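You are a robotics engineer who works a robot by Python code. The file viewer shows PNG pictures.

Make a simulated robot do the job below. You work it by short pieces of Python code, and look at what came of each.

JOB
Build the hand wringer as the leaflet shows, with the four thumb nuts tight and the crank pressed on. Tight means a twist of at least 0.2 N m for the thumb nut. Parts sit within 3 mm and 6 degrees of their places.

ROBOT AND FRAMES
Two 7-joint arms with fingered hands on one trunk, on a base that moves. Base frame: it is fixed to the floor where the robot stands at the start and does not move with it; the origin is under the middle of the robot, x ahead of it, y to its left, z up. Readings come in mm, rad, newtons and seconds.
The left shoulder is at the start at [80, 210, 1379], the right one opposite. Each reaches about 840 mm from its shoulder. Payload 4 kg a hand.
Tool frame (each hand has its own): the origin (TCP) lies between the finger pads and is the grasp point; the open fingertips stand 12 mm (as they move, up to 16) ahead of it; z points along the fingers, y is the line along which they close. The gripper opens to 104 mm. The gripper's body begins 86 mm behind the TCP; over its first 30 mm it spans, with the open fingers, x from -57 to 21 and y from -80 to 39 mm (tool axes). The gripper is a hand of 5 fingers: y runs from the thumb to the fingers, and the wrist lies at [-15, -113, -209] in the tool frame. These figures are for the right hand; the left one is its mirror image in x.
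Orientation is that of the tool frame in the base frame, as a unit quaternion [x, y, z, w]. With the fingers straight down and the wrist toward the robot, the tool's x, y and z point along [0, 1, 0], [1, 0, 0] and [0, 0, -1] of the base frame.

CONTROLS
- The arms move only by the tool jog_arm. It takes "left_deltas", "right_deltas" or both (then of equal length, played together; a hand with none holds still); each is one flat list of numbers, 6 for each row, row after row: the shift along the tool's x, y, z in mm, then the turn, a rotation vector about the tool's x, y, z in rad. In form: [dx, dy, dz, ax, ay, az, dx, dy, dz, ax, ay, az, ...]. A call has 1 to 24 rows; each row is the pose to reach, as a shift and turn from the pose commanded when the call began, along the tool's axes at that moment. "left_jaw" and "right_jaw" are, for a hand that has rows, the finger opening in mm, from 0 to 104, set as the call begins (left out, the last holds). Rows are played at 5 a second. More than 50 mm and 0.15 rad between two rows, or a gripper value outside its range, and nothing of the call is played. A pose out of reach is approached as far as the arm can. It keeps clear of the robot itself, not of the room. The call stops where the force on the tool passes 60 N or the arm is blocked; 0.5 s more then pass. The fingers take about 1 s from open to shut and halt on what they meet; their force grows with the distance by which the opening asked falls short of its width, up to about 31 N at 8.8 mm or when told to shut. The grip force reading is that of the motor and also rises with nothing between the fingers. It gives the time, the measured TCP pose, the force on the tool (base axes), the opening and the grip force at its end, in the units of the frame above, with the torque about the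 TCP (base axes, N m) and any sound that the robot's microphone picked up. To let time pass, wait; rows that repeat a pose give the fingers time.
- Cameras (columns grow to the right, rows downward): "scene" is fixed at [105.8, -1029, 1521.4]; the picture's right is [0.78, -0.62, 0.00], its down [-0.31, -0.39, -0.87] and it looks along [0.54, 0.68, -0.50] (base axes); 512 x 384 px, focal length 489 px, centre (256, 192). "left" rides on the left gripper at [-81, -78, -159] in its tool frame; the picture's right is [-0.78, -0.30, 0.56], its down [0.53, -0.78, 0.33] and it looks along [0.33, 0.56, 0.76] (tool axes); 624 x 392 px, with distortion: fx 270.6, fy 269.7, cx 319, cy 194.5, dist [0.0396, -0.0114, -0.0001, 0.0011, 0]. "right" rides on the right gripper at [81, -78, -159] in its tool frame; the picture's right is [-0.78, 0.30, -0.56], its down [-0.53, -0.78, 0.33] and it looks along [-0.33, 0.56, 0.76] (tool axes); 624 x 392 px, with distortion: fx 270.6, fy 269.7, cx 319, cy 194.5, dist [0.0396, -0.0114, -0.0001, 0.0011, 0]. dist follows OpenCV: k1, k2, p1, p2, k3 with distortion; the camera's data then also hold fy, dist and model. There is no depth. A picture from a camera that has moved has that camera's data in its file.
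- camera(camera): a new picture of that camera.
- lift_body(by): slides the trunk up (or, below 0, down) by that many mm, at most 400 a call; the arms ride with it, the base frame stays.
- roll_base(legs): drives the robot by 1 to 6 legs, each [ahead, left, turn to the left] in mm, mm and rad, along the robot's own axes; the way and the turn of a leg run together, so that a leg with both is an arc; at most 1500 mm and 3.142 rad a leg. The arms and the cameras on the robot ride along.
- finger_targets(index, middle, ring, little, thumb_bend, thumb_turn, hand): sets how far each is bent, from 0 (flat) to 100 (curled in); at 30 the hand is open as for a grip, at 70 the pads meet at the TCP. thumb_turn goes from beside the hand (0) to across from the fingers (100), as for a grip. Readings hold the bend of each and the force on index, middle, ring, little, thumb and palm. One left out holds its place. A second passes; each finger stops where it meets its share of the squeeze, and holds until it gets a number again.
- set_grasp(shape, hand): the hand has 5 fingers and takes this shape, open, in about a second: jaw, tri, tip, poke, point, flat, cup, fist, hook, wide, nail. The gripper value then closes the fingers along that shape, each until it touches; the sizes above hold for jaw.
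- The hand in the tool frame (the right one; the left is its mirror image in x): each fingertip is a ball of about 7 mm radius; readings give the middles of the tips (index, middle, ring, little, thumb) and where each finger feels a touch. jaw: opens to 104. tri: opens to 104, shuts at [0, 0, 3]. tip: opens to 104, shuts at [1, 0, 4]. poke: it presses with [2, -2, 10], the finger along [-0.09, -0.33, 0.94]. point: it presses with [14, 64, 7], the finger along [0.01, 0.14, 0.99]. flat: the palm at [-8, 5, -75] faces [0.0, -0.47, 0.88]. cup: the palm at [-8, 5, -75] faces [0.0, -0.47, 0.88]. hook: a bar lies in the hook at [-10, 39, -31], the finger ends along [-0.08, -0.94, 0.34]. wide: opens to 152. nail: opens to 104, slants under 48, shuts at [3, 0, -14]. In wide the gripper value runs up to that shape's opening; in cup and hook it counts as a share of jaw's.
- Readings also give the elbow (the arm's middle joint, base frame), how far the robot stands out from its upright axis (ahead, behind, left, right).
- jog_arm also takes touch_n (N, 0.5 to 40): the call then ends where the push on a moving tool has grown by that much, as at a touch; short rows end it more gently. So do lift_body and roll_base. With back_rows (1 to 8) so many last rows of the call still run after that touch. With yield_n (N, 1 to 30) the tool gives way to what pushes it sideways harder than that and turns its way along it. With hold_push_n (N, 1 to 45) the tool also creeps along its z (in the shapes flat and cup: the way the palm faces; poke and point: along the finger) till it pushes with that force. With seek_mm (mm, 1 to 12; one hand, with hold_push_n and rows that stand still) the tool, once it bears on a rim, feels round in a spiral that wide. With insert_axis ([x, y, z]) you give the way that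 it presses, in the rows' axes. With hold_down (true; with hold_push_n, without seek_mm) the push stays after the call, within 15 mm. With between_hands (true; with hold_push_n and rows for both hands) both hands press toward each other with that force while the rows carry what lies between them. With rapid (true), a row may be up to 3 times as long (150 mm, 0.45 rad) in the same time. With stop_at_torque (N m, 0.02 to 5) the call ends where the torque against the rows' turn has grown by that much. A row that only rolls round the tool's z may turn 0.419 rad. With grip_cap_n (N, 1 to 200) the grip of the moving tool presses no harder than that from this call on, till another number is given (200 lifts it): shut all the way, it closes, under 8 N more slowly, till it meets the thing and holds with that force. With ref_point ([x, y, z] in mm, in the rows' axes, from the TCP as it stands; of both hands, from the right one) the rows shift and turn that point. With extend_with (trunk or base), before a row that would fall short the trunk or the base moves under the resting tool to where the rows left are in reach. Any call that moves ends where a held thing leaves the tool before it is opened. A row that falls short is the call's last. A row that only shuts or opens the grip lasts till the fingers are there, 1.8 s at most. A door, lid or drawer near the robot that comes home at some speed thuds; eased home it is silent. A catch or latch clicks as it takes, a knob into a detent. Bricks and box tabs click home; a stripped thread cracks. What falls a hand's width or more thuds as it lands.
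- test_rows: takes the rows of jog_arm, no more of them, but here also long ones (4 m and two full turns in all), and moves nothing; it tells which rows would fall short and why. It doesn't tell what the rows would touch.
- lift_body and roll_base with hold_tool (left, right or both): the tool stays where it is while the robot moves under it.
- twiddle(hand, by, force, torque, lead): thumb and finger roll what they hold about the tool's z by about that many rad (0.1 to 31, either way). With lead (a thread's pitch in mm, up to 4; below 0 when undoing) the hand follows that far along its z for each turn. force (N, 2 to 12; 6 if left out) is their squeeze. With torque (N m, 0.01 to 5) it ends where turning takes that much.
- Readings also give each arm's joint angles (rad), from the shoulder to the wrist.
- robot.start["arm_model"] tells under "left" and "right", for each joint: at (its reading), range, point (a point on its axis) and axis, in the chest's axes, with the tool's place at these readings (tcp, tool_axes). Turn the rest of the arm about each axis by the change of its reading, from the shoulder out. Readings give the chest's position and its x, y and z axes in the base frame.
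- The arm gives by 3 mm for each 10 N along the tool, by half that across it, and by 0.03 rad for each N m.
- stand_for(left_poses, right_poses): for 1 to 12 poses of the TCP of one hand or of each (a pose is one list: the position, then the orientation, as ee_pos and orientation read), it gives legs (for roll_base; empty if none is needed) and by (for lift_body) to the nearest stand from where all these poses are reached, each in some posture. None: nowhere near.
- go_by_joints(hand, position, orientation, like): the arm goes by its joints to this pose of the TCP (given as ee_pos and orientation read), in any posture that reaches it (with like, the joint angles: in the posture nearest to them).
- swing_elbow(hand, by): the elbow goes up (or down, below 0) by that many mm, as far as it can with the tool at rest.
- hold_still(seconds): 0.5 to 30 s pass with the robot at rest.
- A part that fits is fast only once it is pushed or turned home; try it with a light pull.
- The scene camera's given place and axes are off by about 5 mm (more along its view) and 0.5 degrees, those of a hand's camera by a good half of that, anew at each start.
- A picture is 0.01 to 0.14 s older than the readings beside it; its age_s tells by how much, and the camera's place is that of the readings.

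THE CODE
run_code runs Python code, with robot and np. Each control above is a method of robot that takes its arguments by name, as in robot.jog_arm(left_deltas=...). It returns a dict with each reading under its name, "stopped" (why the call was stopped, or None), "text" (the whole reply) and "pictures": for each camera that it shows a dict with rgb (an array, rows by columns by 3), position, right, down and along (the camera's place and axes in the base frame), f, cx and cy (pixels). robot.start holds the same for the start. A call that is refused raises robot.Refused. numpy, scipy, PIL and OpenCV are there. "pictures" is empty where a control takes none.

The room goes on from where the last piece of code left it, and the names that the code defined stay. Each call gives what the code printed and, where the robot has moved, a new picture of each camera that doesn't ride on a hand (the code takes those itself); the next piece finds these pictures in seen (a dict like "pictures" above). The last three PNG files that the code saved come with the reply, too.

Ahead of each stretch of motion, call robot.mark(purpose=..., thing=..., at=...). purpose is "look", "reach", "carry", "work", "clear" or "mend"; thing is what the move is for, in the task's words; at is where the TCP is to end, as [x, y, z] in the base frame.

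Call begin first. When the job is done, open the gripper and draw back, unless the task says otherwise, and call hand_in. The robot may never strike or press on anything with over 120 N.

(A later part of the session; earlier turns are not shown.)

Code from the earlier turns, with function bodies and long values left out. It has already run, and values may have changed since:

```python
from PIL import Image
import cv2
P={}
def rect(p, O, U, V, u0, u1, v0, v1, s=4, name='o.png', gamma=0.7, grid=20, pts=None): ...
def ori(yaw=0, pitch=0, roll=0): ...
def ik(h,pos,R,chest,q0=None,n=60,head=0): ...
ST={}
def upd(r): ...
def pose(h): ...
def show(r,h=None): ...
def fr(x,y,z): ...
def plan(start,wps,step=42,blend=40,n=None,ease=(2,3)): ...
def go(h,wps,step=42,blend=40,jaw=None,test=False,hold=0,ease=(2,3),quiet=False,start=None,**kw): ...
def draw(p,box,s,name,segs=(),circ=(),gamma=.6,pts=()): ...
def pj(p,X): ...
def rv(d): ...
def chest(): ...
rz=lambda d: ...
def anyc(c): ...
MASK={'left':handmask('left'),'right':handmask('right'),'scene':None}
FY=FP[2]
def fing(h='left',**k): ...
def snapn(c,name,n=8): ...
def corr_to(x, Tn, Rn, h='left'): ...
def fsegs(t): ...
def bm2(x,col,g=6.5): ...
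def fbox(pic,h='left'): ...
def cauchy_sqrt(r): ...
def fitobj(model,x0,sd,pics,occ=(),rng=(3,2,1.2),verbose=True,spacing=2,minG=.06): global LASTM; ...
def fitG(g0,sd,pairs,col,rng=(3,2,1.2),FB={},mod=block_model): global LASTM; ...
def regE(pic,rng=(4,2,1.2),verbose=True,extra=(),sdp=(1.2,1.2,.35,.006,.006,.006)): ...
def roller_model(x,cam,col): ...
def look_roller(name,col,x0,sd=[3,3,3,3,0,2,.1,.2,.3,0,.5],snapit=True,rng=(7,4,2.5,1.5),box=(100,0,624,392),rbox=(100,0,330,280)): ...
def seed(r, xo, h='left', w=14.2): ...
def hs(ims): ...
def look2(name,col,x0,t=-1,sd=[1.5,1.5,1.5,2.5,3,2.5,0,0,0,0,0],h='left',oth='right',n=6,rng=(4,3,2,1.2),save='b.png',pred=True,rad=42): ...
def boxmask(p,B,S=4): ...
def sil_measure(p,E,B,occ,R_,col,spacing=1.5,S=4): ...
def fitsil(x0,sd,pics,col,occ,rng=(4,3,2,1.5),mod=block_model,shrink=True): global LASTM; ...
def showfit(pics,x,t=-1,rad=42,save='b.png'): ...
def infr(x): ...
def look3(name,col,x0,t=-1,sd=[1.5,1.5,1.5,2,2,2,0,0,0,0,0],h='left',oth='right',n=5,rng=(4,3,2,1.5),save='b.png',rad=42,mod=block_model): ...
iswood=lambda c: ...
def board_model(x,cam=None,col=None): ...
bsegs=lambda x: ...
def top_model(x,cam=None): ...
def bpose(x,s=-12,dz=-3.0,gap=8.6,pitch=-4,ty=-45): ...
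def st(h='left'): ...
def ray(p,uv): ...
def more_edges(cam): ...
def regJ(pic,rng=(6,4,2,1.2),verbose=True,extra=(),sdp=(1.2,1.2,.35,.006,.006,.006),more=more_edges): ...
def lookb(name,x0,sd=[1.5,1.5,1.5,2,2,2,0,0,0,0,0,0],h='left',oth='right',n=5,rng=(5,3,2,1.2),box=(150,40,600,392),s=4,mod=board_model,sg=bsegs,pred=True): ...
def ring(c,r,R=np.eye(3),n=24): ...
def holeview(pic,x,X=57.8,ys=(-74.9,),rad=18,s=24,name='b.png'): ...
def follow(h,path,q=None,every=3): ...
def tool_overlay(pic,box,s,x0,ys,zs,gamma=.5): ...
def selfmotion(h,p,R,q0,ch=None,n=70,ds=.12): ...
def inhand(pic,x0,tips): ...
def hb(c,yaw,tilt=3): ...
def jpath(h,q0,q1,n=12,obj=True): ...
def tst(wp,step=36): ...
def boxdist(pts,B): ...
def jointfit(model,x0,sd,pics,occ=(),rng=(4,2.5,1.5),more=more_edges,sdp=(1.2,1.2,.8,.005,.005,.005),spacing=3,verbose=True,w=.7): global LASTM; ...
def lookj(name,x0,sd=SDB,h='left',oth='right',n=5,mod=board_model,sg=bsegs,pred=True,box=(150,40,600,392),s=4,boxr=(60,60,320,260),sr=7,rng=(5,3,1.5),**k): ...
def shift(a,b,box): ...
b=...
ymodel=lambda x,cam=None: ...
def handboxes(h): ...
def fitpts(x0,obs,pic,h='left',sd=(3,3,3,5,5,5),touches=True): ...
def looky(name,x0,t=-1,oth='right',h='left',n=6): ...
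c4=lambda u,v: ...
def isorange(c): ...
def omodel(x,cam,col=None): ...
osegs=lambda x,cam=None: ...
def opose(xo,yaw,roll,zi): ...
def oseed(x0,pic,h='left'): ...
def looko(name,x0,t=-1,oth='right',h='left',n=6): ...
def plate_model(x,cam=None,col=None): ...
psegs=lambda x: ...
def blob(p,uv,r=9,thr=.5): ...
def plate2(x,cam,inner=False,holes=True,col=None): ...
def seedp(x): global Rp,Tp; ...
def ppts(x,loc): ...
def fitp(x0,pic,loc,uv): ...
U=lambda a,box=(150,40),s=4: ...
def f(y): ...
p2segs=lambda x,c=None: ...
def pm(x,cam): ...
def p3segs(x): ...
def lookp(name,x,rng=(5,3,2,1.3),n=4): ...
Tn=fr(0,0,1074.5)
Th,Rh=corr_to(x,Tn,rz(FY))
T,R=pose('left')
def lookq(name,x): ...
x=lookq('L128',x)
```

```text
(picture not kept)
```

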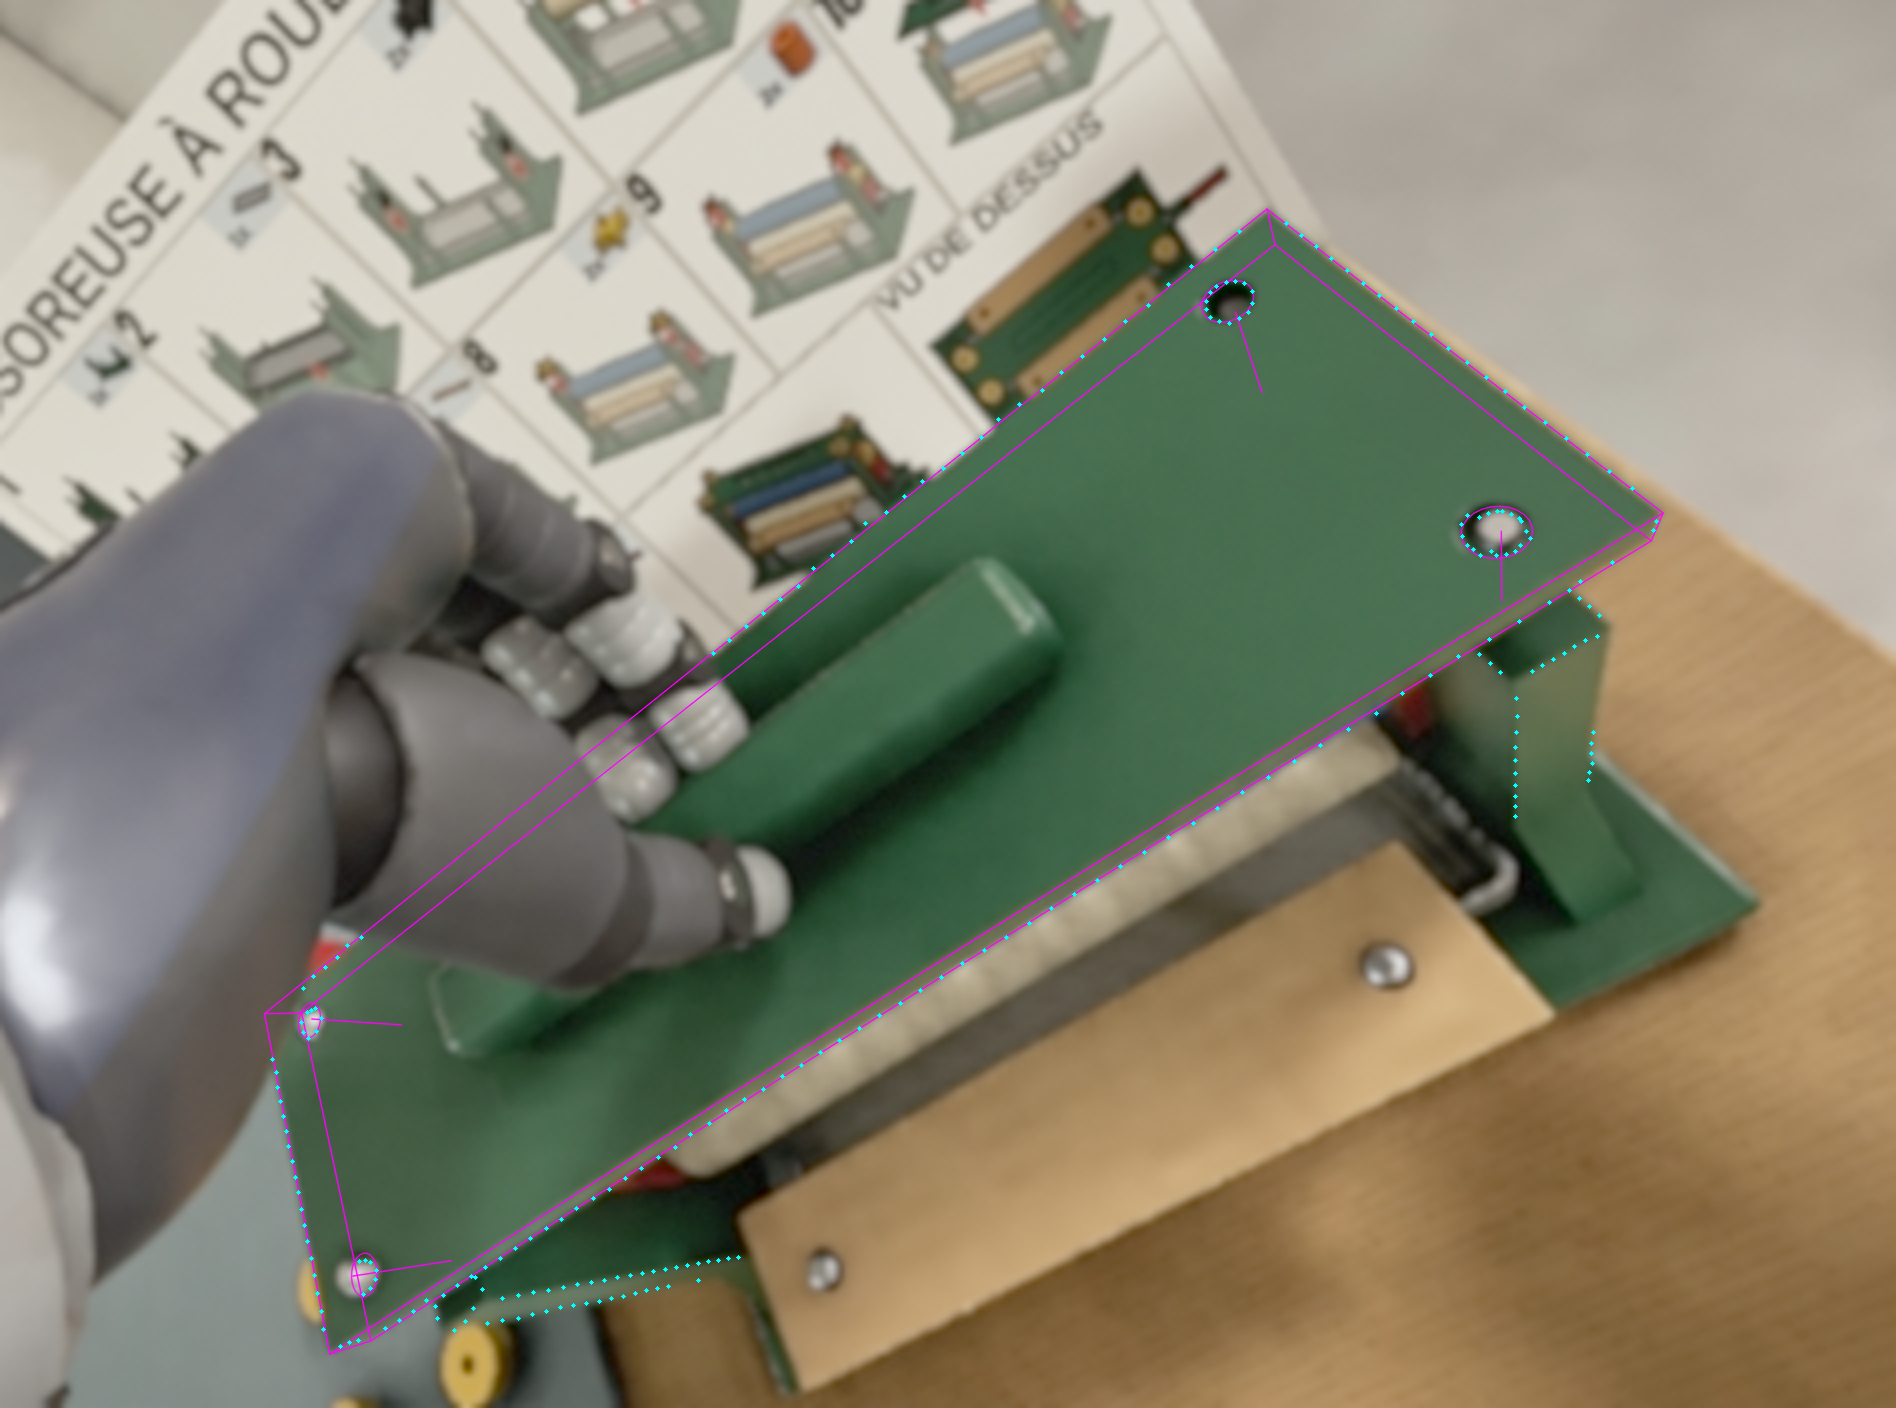

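```python
T,R=pose('left')
r=go('left',[(T+[-0.3,-0.3,-22],R)],step=3.5,ease=(1,2),touch_n=8)
x=lookq('L129',x)
```

```text
t 360.1 stopped: stopped in row 8 (left hand): the force on the tool changed by as much as was asked; the commanded pose now lies on the row's line, as far along as the tool got
  left pos [626.5, -576.2, 1058.7] F [0.7, 0.4, -4.0] T [0.01, 0.09, 0.06] w 14.0 gf 15.2 ff [9.7, 5.9, 0.0, 0.0, 15.4, 0.1] elbow [238.8, -476.7, 1163.9]
  err [ 0.4 -0.4  4.2] [ 0.01  0.16 -0.08]
pred in frame [  -0.7   -1.9 1041. ] [-0.9 -3.6 -0. ]
L only in frame [  -1.1   -1.6 1041.2] [ 0.1  0.2 -0.4]
joint [620.04, -573.71, 1040.27, 0.26, -0.49, -0.73] sd [0.18, 0.26, 0.44, 0.15, 0.36, 0.1]
   L129 [0.2899, 1.8441, 1.1226, -0.0038, 0.0016, -0.0001] 81 176 mad 0.38 0.26
   L129r [0.133, 0.2377, 0.0025, -0.0018, -0.0028, 0.0004] 158 137 mad 0.32 0.11
in frame [  -0.4    0.2 1040.3] [ 0.3 -0.5 -0.4]
  hole -1 -1 [ -1.2   0.5 -28.7]  hole 1 -1 [ -1.2   0.1 -28.3]  hole -1 1 [  0.6   0.5 -27.6]  hole 1 1 [  0.6   0.  -27.1]
[9.7, 5.9, 0.0, 0.0, 15.4, 0.1] [[-5.8, 8.0, 2.3], [10.4, 7.3, -0.3], [28.4, 31.4, 1.2], [42.0, 33.6, -11.9], [0.5, -20.1, 5.6]] [0.7, 0.4, -4.0]
at 360 s; pictures: scene, b.png, a.png
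```

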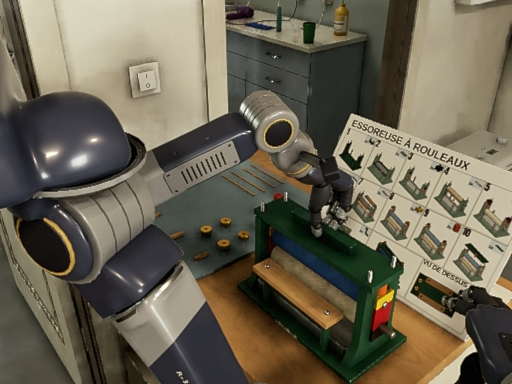

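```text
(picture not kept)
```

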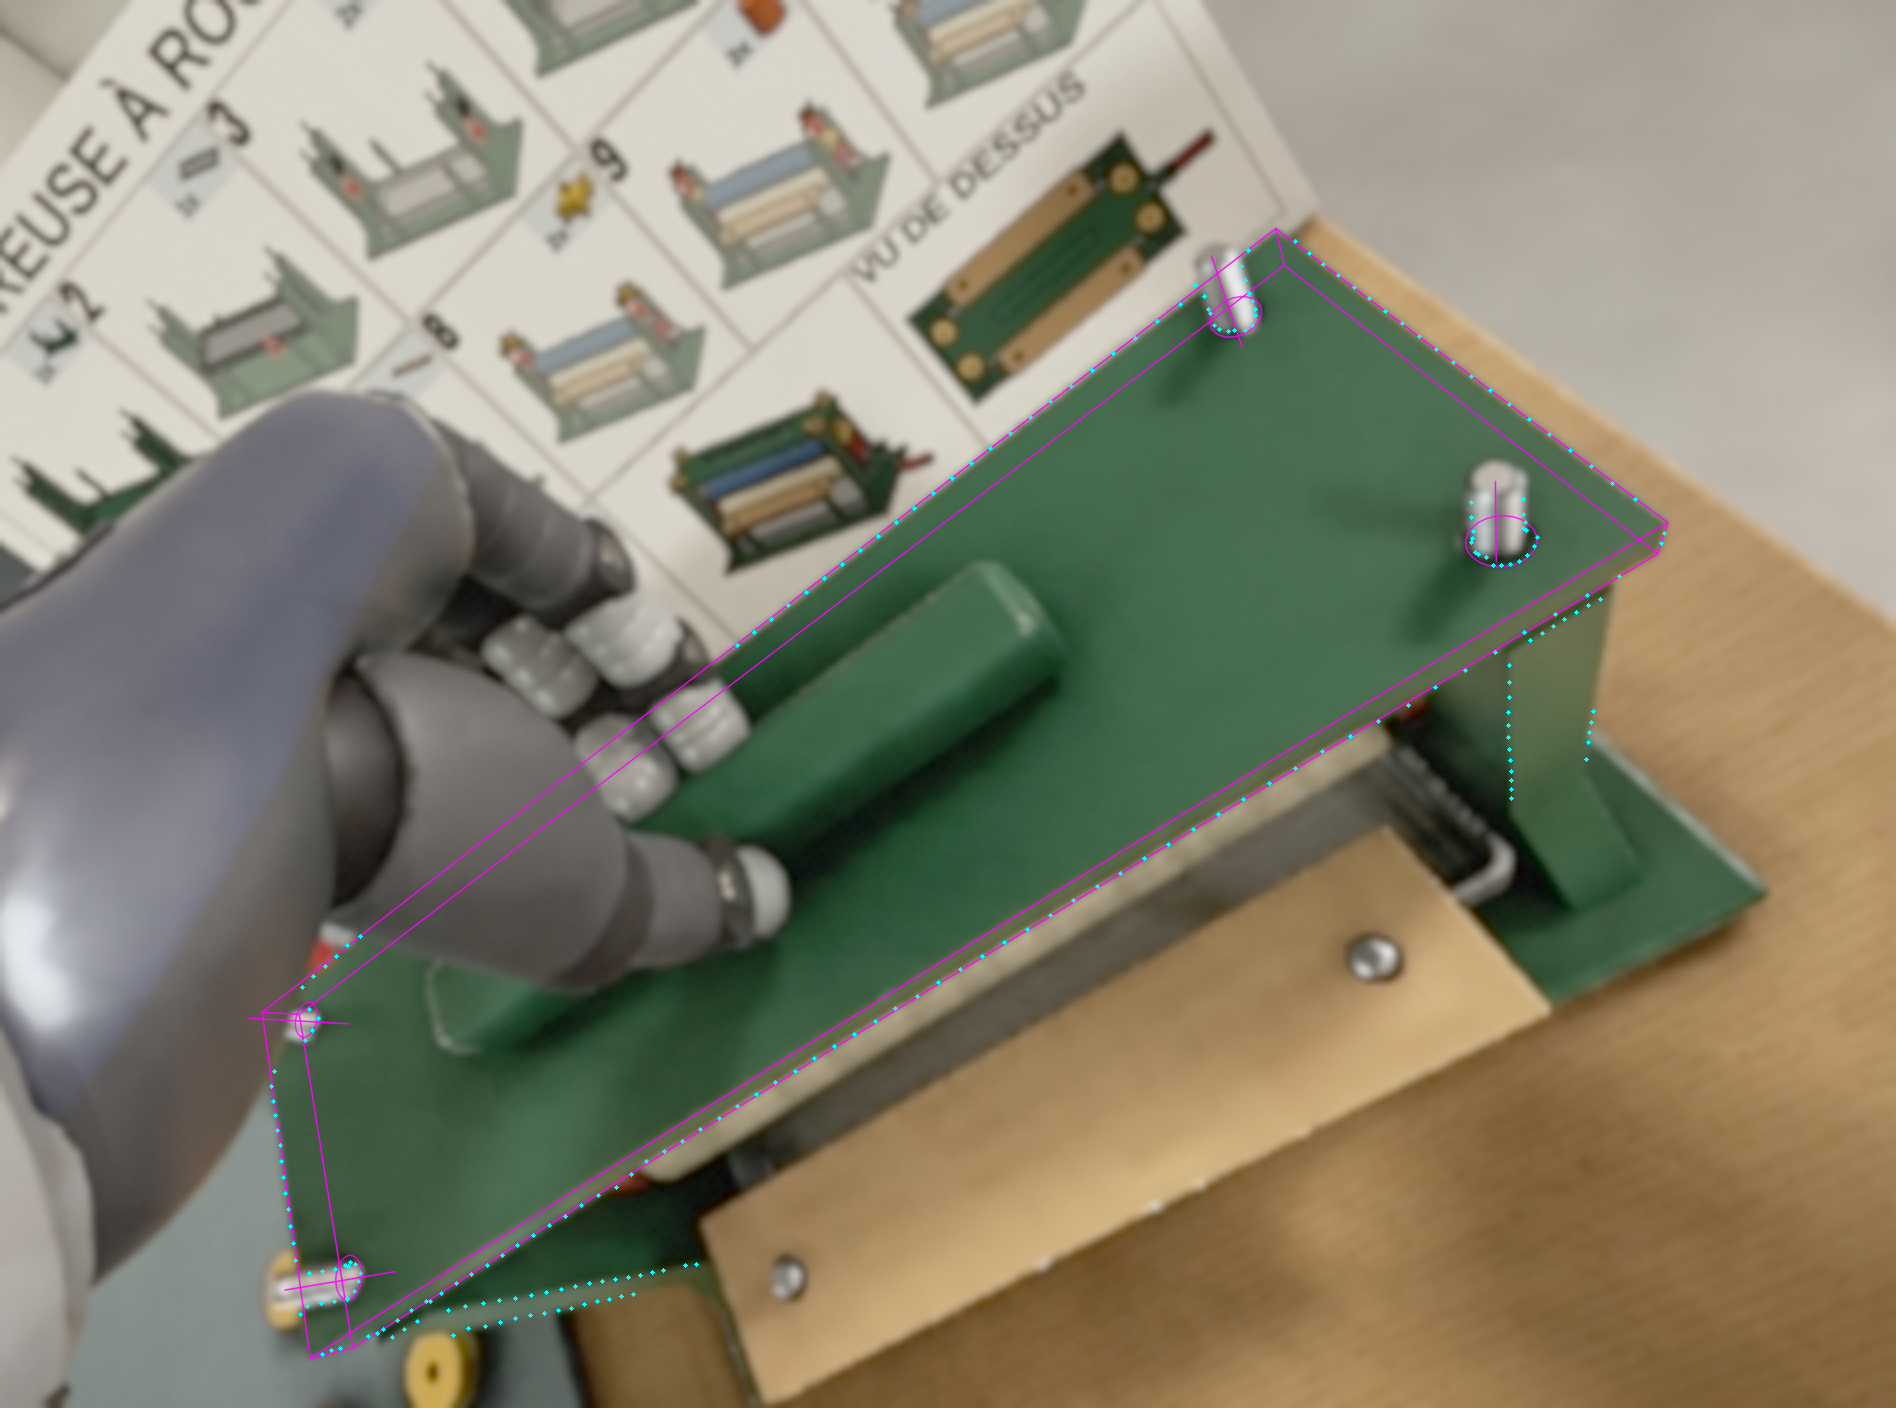

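```python
XPL=x.copy()
def leafpt(y,z): return np.array([771+(z-861)*141/237,y,z])
def best(X,n=10,ref=np.array([0,1.,0]),ref2=None):
    o=[]
    for k,p in P.items():
        if 'rgb' not in p or (X-p['position'])@p['along']<30: continue
        u=pj(p,X)
        if not(15<u[0]<p['rgb'].shape[1]-15 and 15<u[1]<p['rgb'].shape[0]-15): continue
        if p.get('cam') in MASK and MASK[p['cam']][int(u[1]),int(u[0])]: continue
        a=pj(p,X+ref)-u; b=pj(p,X+ref2)-u; o.append((round(float(np.sqrt(abs(a[0]*b[1]-a[1]*b[0]))),2),k))
    return sorted(o)[::-1][:n]
up=np.array([141,0,237.]);up/=np.linalg.norm(up)
print(best(leafpt(-420,905),14,ref2=up)); print(best(leafpt(-510,905),14,ref2=up))
print(best(np.array([600,-308,876.]),14,np.array([.7,-.7,0]),np.array([0,0,1.])))
print(best(np.array([600,-238,876.]),14,np.array([.7,.7,0]),np.array([0,0,1.])))
def rect(k,y0,y1,z0,z1,s=8):
    p=P[k]; ys=np.arange(y0,y1,-1/s); L=(z1-z0)/up[2]; ts=np.arange(L,0,-1/s); X=leafpt(0,z0)+ts[:,None,None]*up+ys[None,:,None]*np.array([0,1.,0])
    uv=pj(p,X.reshape(-1,3)).reshape(len(ts),len(ys),2).astype(np.float32); return (255*(np.clip(cv2.remap(p['rgb'].astype(np.float32),uv[...,0],uv[...,1],cv2.INTER_CUBIC),0,255)/255)**.8).astype(np.uint8)
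b=[k for _,k in best(leafpt(-460,905),6,ref2=up)]
Image.fromarray(np.vstack([np.hstack([rect(k,-370,-560,865,945,5) for k in b[i:i+2]]) for i in(0,2,4)])).save('a.png'); print(b)
```

```text
Traceback (most recent call last):
  File "code232", line 13, in <module>
    print(best(leafpt(-420,905),14,ref2=up)); print(best(leafpt(-510,905),14,ref2=up))
          ~~~~^^^^^^^^^^^^^^^^^^^^^^^^^^^^^
  File "code232", line 9, in best
    if p.get('cam') in MASK and MASK[p['cam']][int(u[1]),int(u[0])]: continue
                                ~~~~~~~~~~~~~~^^^^^^^^^^^^^^^^^^^^^
TypeError: 'NoneType' object is not subscriptable
at 360 s; pictures: none, as the robot has not moved
```

```python
def best(X,n=10,ref=np.array([0,1.,0]),ref2=None):
    o=[]
    for k,p in P.items():
        if 'rgb' not in p or (X-p['position'])@p['along']<30: continue
        u=pj(p,X)
        if not(15<u[0]<p['rgb'].shape[1]-15 and 15<u[1]<p['rgb'].shape[0]-15): continue
        m=MASK.get(p.get('cam'))
        if m is not None and m[int(u[1]),int(u[0])]: continue
        a=pj(p,X+ref)-u; b=pj(p,X+ref2)-u; o.append((round(float(np.sqrt(abs(a[0]*b[1]-a[1]*b[0]))),2),k))
    return sorted(o)[::-1][:n]
print(best(leafpt(-420,905),14,ref2=up)); print(best(leafpt(-510,905),14,ref2=up))
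print(best(np.array([600,-308,876.]),14,np.array([.7,-.7,0]),np.array([0,0,1.])))
print(best(np.array([600,-238,876.]),14,np.array([.7,.7,0]),np.array([0,0,1.])))
def rect(k,y0,y1,z0,z1,s=8):
    p=P[k]; ys=np.arange(y0,y1,-1/s); L=(z1-z0)/up[2]; ts=np.arange(L,0,-1/s); X=leafpt(0,z0)+ts[:,None,None]*up+ys[None,:,None]*np.array([0,1.,0])
    uv=pj(p,X.reshape(-1,3)).reshape(len(ts),len(ys),2).astype(np.float32); return (255*(np.clip(cv2.remap(p['rgb'].astype(np.float32),uv[...,0],uv[...,1],cv2.INTER_CUBIC),0,255)/255)**.8).astype(np.uint8)
b=[k for _,k in best(leafpt(-460,905),6,ref2=up)]
Image.fromarray(np.vstack([np.hstack([rect(k,-370,-560,865,945,5) for k in b[i:i+2]]) for i in(0,2,4)])).save('a.png'); print(b)
```

```text
[(2.49, 'L26'), (1.98, 'L25'), (1.83, 'L23s'), (1.83, 'L23'), (1.8, 'L24'), (1.39, 'L56'), (1.16, 'L55'), (1.06, 'L104'), (1.06, 'L103'), (1.01, 'L60'), (0.97, 'L102'), (0.9, 'L101'), (0.85, 'L117'), (0.84, 'L118')]
[(4.68, 'L89'), (3.12, 'L71'), (3.07, 'L75'), (3.07, 'L74'), (2.63, 'L73'), (2.63, 'L72'), (1.37, 'L56'), (1.25, 'L101'), (1.12, 'L55'), (0.94, 'L120'), (0.87, 'L9'), (0.68, 'R1'), (0.67, 'L91'), (0.67, 'L1')]
[(4.22, 'L121'), (3.8, 'L56'), (3.75, 'L26'), (0.99, 'L22'), (0.99, 'L21'), (0.86, 'L83'), (0.86, 'L81'), (0.85, 'L82'), (0.85, 'L68'), (0.84, 'L67'), (0.82, 'L49'), (0.77, 'L80'), (0.77, 'L73'), (0.77, 'L72')]
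[(1.58, 'L4'), (1.43, 'L6'), (1.35, 'L5'), (1.11, 'L30'), (1.11, 'L29'), (1.09, 'L3'), (1.05, 'L28s'), (1.05, 'L28'), (0.93, 'L73'), (0.93, 'L72'), (0.9, 'L75'), (0.9, 'L74'), (0.86, 'L71'), (0.85, 'L27')]
['L87', 'L61', 'L121', 'L56', 'L104', 'L103']
at 360 s; pictures: a.png
```

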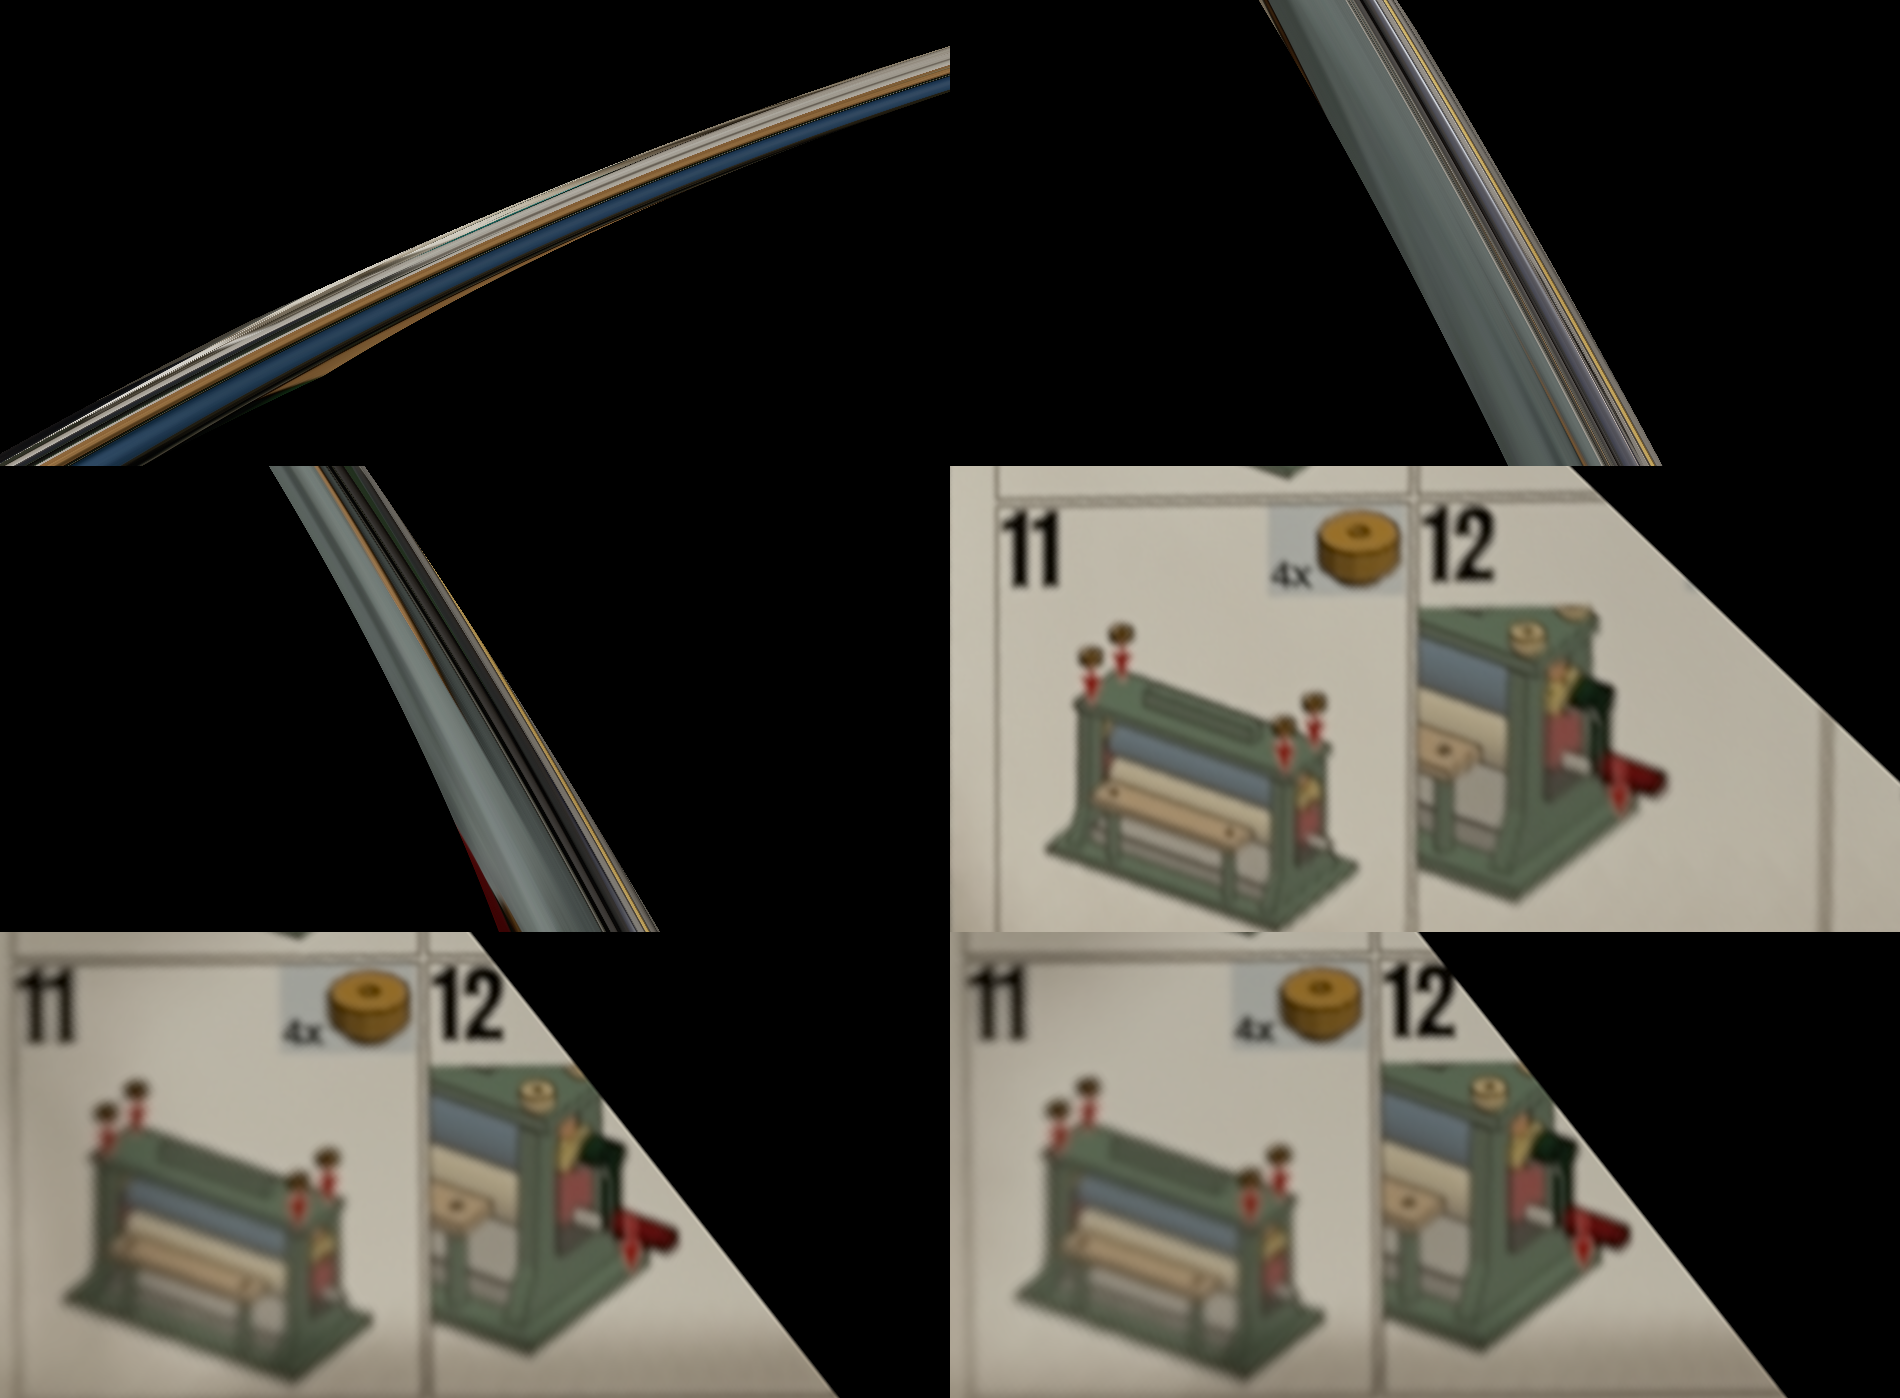

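```python
NUT=[(600,-308),(654.6,-308.3),(600.2,-238.2),(655,-238.4)]
def nmodel(x,cam,hub=True):
    # x: top centre, rotvec, head H, head r, hole r, total H, hub r
    T=x[:3];R=rv(x[3:6]);H,r,rh,Ht,rb=x[6:11]; ax=R[:,2]; v=cam-T; v=v-ax*(v@ax); D=np.linalg.norm(v); v/=D; n=np.cross(ax,v); sn=min(r/D,.99); cs=np.sqrt(1-sn*sn); col=anyc
    E=[(T-ax*1.5+r*(s*cs*n+sn*v),T-ax*(H-1.5)+r*(s*cs*n+sn*v),col) for s in(1,-1)]
    def arc(z,rr,a0,a1,k):
        th=np.radians(np.linspace(a0,a1,k+1)); rr=rr/np.cos(np.radians((a1-a0)/k)/2)**.67; q=[T+ax*z+rr*(np.cos(t)*v+np.sin(t)*n) for t in th]; return [(a,b,col) for a,b in zip(q,q[1:])]
    E+=arc(-.4,r-.4,100,260,8)+arc(-H+.4,r-.4,-75,75,7)+arc(0,rh,0,360,8)
    if hub: E+=arc(-Ht,rb,-60,60,5)
    return E,[(T-ax*H/2,R,np.array([r*.68,r*.68,H/2-.5]))]
def nsegs(x):
    R=rv(x[3:6]); return [ring(x[:3]-R[:,2]*z,r_,R) for z,r_ in((0,x[7]),(x[6],x[7]),(0,x[8]),(x[9],x[10]))]
ims=[]
for k in ['L70','L80','L85','L73','L124r']:
    row=[]
    for c in NUT:
        x=np.r_[c,883.5,0,0,0,10,12.5,3,15.5,9]; u=pj(P[k],x[:3]-[0,0,6]).round().astype(int)
        if min(u)<25 or u[0]>599 or u[1]>367: row.append(np.zeros((400,400,3),np.uint8)); continue
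        row.append(draw(P[k],(u[0]-25,u[1]-25,u[0]+25,u[1]+25),8,None,segs=nsegs(x),gamma=.6))
    ims.append(np.hstack(row))
Image.fromarray(np.vstack(ims)).save('a.png')
```

```text
at 360 s; pictures: a.png
```

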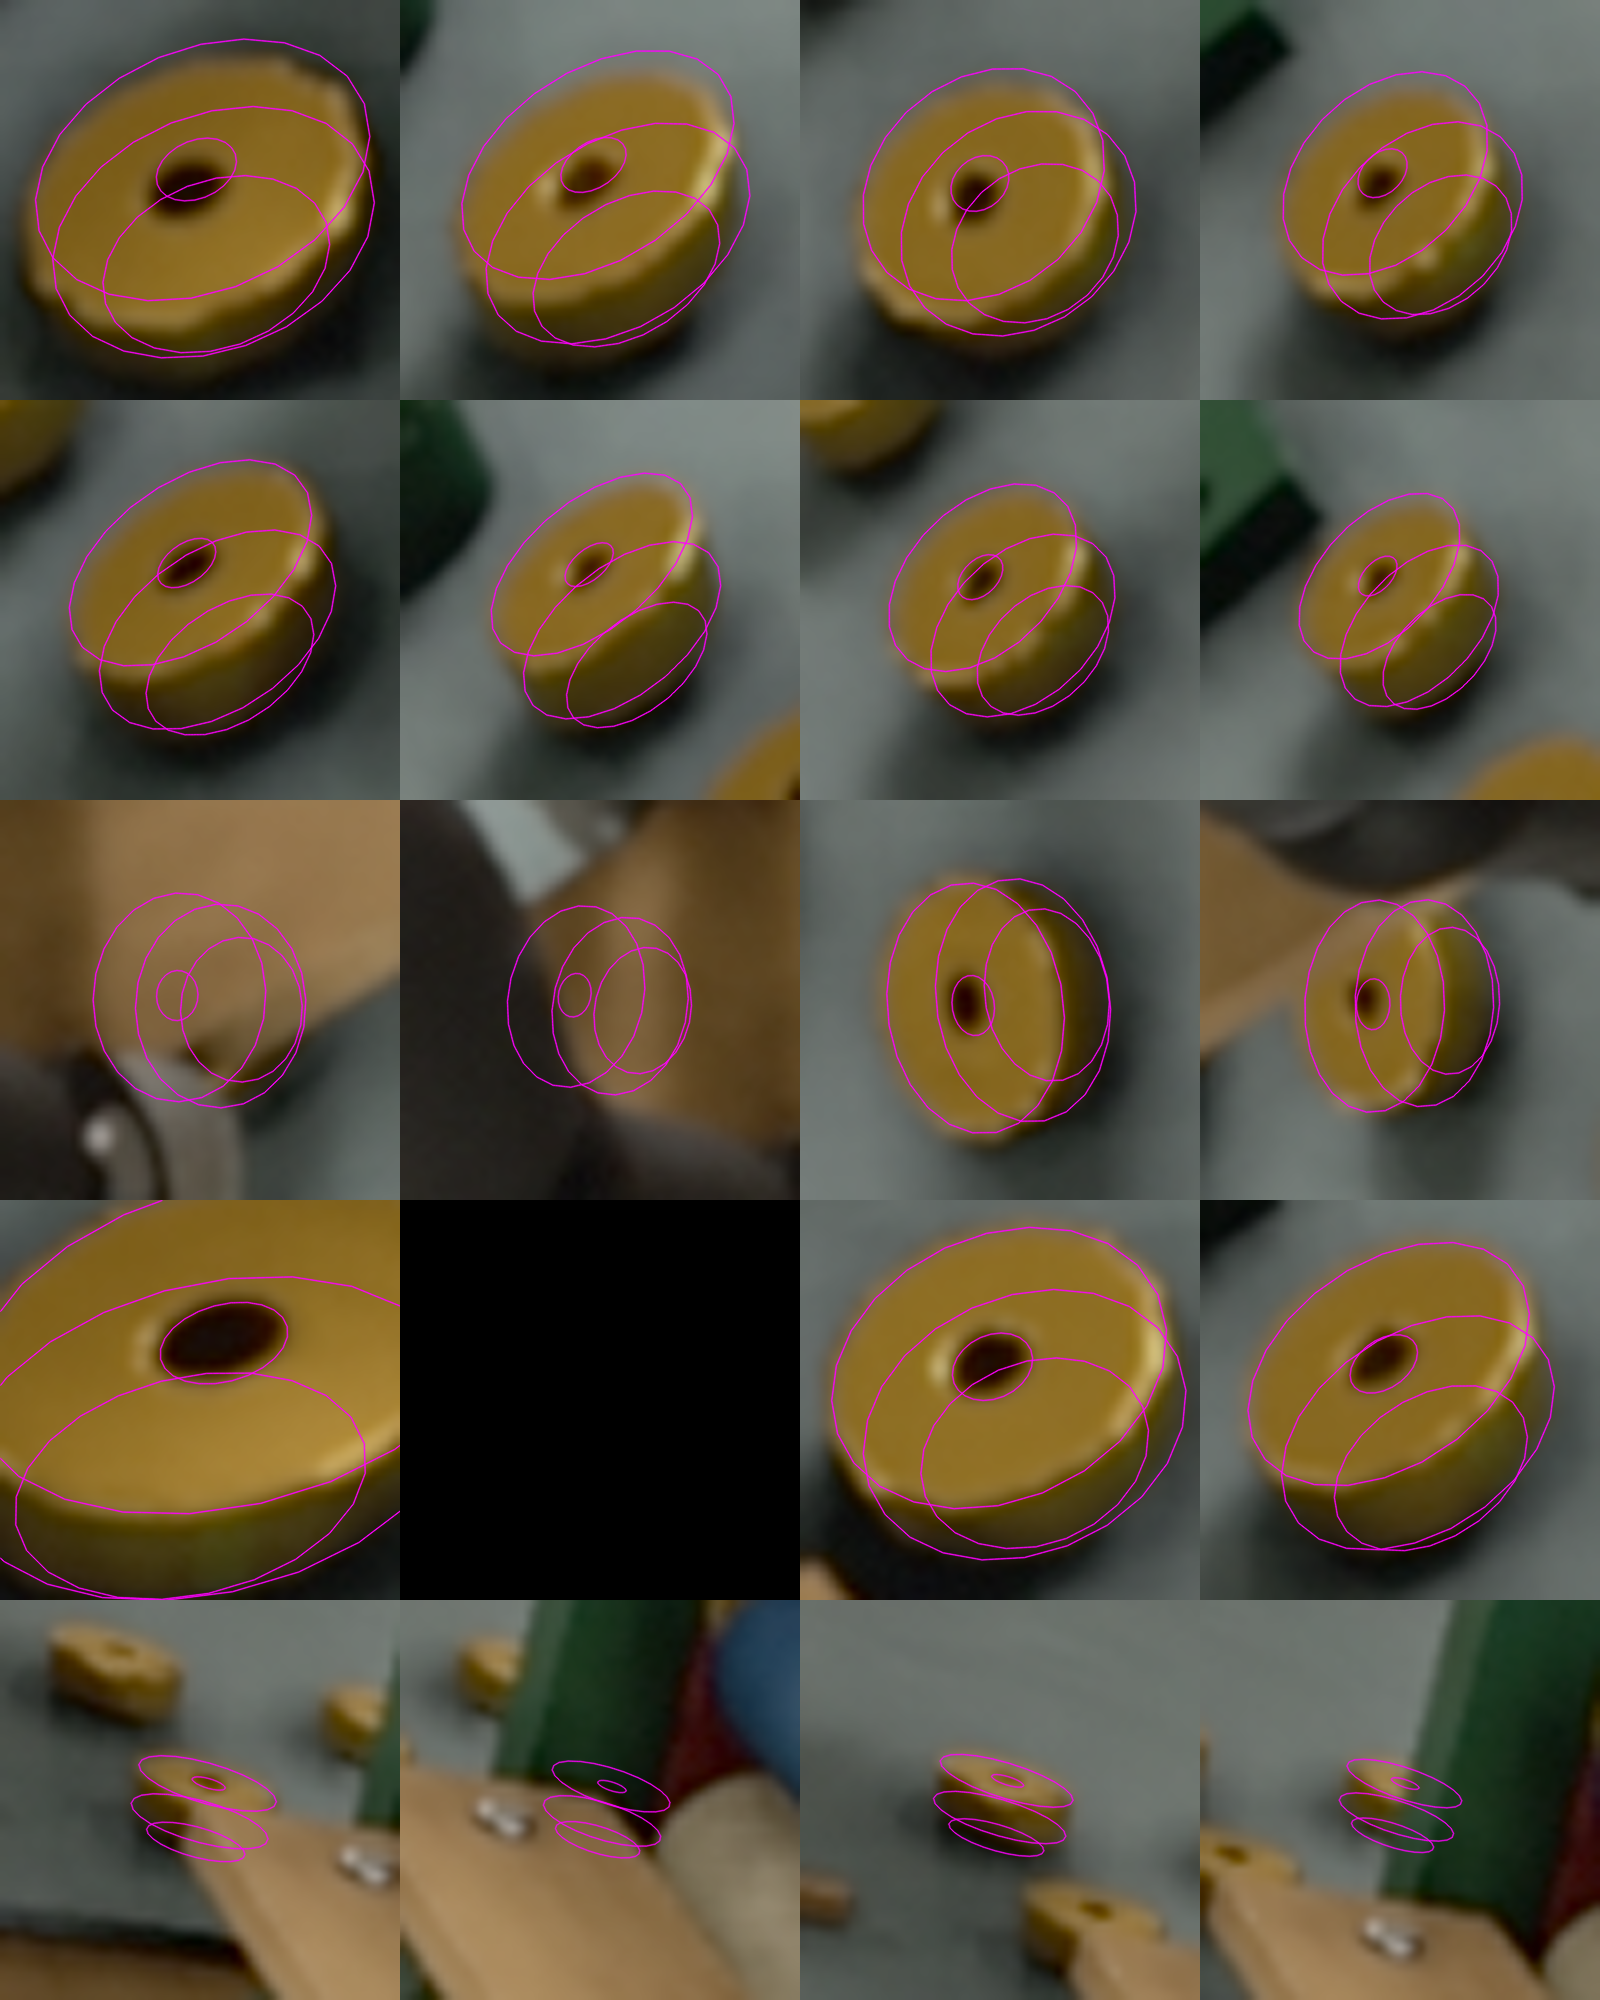

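```python
q0=np.array(ST['left_joint angles']); ch=chest(); print(q0, ST["left joints allow a turn about the tool's z of"])
for yaw in(0,-30,-60,-90):
    print('yaw',yaw)
    for nm,p in [('n',np.r_[NUT[0],882]),('n',np.r_[NUT[3],882])]+[('s',fr(a*28.45,b*124.9,1060)) for a in(-1,1) for b in(1,-1)]:
        q=q0.copy(); T,R=pose('left')
        for pp,RR in plan((T,R),[(p,ori(yaw))],60): q,e,m,el=ik('left',pp,RR,ch,q,n=20)
        print('  ',nm,p.round(0),q.round(2),'e',round(e,1),'m',round(m,2),el.round(0))
```

```text
[-1.457  1.25   1.096  1.292 -1.262 -1.272  0.23 ] [2.443, -1.396]
yaw 0
   n [ 600 -308  882] [-0.89  0.09  0.57  1.85 -0.24 -1.32  0.3 ] e 0.0 m 0.69 [ 226. -211.  966.]
   n [ 655. -238.  882.] [-0.86  0.31  0.94  1.72 -0.18 -1.26 -0.14] e 0.0 m 0.75 [ 267. -267.  977.]
   s [ 593. -449. 1060.] [-1.46  0.99  0.99  1.78 -1.03 -1.52  0.04] e 0.0 m 0.4 [ 236. -440. 1092.]
   s [ 591. -699. 1060.] [-1.32  1.3   0.69  0.71 -1.18 -1.42  0.84] e 0.0 m 0.55 [ 286. -474. 1171.]
   s [ 650. -449. 1060.] [-1.33  1.12  1.07  1.59 -1.06 -1.39 -0.02] e 0.0 m 0.53 [ 272. -458. 1127.]
   s [ 648. -699. 1060.] [-1.15  1.41  0.72  0.43 -1.21 -1.32  0.89] e 0.0 m 0.39 [ 335. -469. 1204.]
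yaw -30
   n [ 600 -308  882] [-0.8   0.14  0.71  1.83  0.18 -1.35 -0.44] e 0.0 m 0.66 [ 236. -223.  967.]
   n [ 655. -238.  882.] [-0.65  0.4   0.94  1.63  0.15 -1.44 -0.84] e 0.0 m 0.57 [ 303. -273.  986.]
   s [ 593. -449. 1060.] [-1.43  1.15  1.21  1.84 -0.79 -1.52 -0.7 ] e 0.0 m 0.44 [ 246. -467. 1138.]
   s [ 591. -699. 1060.] [-1.27  1.17  0.59  0.96 -0.73 -1.35  0.21] e 0.0 m 0.6 [ 296. -456. 1133.]
   s [ 650. -449. 1060.] [-1.27  1.25  1.25  1.64 -0.81 -1.43 -0.74] e 0.0 m 0.58 [ 292. -471. 1166.]
   s [ 648. -699. 1060.] [-1.16  1.29  0.71  0.73 -0.82 -1.22  0.16] e 0.0 m 0.7 [ 329. -461. 1169.]
yaw -60
   n [ 600 -308  882] [-0.45  0.28  0.52  1.67  0.43 -1.6  -1.04] e 0.0 m 0.4 [ 282. -233.  973.]
   n [ 655. -238.  882.] [-0.28  0.5   0.65  1.43  0.34 -1.69 -1.3 ] e 0.0 m 0.31 [ 349. -244.  996.]
   s [ 593. -449. 1060.] [-1.3   1.56  1.55  1.75 -0.92 -1.54 -1.5 ] e 0.0 m 0.47 [ 287. -490. 1263.]
   s [ 591. -699. 1060.] [-1.14  1.15  0.55  0.98 -0.31 -1.4  -0.37] e 0.0 m 0.61 [ 329. -442. 1128.]
   s [ 650. -449. 1060.] [-1.13  1.52  1.51  1.52 -0.88 -1.53 -1.43] e 0.0 m 0.47 [ 336. -475. 1251.]
   s [ 648. -699. 1060.] [-1.04  1.3   0.71  0.71 -0.42 -1.27 -0.47] e 0.0 m 0.67 [ 360. -448. 1172.]
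yaw -90
   n [ 600 -308  882] [ 0.42  0.49 -0.6   1.43  0.91 -1.67 -1.26] e 0.0 m 0.34 [ 337. -134.  993.]
   n [ 655. -238.  882.] [ 0.31  0.63 -0.26  1.15  0.81 -1.77 -1.51] e 0.0 m 0.24 [ 380. -142. 1013.]
   s [ 593. -449. 1060.] [-1.11  1.71  1.71  1.53 -1.12 -1.7  -1.97] e 0.0 m 0.31 [ 342. -469. 1311.]
   s [ 591. -699. 1060.] [-1.    1.26  0.59  0.74 -0.07 -1.5  -0.91] e 0.0 m 0.51 [ 369. -438. 1159.]
   s [ 650. -449. 1060.] [-0.94  1.66  1.68  1.27 -1.07 -1.7  -1.87] e 0.0 m 0.31 [ 387. -448. 1294.]
   s [ 648. -699. 1060.] [-0.84  1.45  0.74  0.32 -0.21 -1.32 -0.98] e 0.0 m 0.29 [ 415. -424. 1217.]
at 360 s; pictures: none, as the robot has not moved
```

```python
T,R=pose('left')
robot.mark(purpose='clear',thing='top plate',at=[626,-576,1105])
r=upd(robot.jog_arm(left_deltas=[0]*6,left_jaw=46)); show(r,'left')
Rn_=ori(-30)
wp=[(T+[0,0,50],R,25),(np.array([612,-400,1112.]),ori(-22),40),(np.array([600,-308,1040.]),Rn_,50),(np.r_[NUT[0],935],Rn_)]
rr=tst(wp)
if 'every row' in rr['text'] and max(r['left_finger forces'])<1:
    robot.mark(purpose='reach',thing='thumb nut',at=[600,-308,882])
    r=go('left',wp,step=34,ease=(4,5))
    r=upd(robot.set_grasp(shape='tip',hand='left')); show(r,'left'); print(r['left_fingertips'],r['left_bend'])
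    snapn('left','L130',5); snapn('right','L130r',5)
    x=np.r_[NUT[0],883.5,0,0,0,10,12.7,3,15.5,9]
    draw(P['L130'],(0,0,624,392),3,'a.png',segs=nsegs(x),gamma=.6)
    draw(P['L130r'],(0,0,330,260),6,'b.png',gamma=.6)
```

```text
t 361.8 stopped: None
  left pos [626.5, -576.1, 1060.1] F [0.5, 1.0, 0.4] T [-0.04, 0.0, 0.02] w 47.5 gf 0.0 ff [0.0, 0.0, 0.0, 0.1, 0.0, 0.1] elbow [237.0, -476.2, 1160.3]
every row is in reach
t 365.8 stopped: None
  left pos [599.2, -307.8, 932.1] F [0.1, -0.3, 0.4] T [0.0, 0.0, -0.02] w 46.1 gf 0.1 ff [0.0, 0.0, 0.1, 0.0, 0.2, 0.1] elbow [289.4, -441.3, 1104.0]
  err [-0.8  0.2 -2.9] [ 0.1   0.06 -0.16]
t 366.7 stopped: None
  left pos [599.3, -308.0, 932.7] F [0.3, 0.1, 0.5] T [-0.07, 0.01, 0.0] w 101.4 gf 0.0 ff [0.0, 0.0, 0.0, 0.1, 0.0, 0.0] elbow [289.4, -441.3, 1104.0]
[[-0.3, 58.1, 2.6], [8.8, -3.9, -43.4], [25.5, -8.1, -51.0], [37.0, -9.4, -57.4], [0.0, -58.7, 2.3]] [31.0, 91.0, 93.0, 93.0, 32.0, 97.0]
noise 3.0
at 367 s; pictures: scene, a.png, b.png
```

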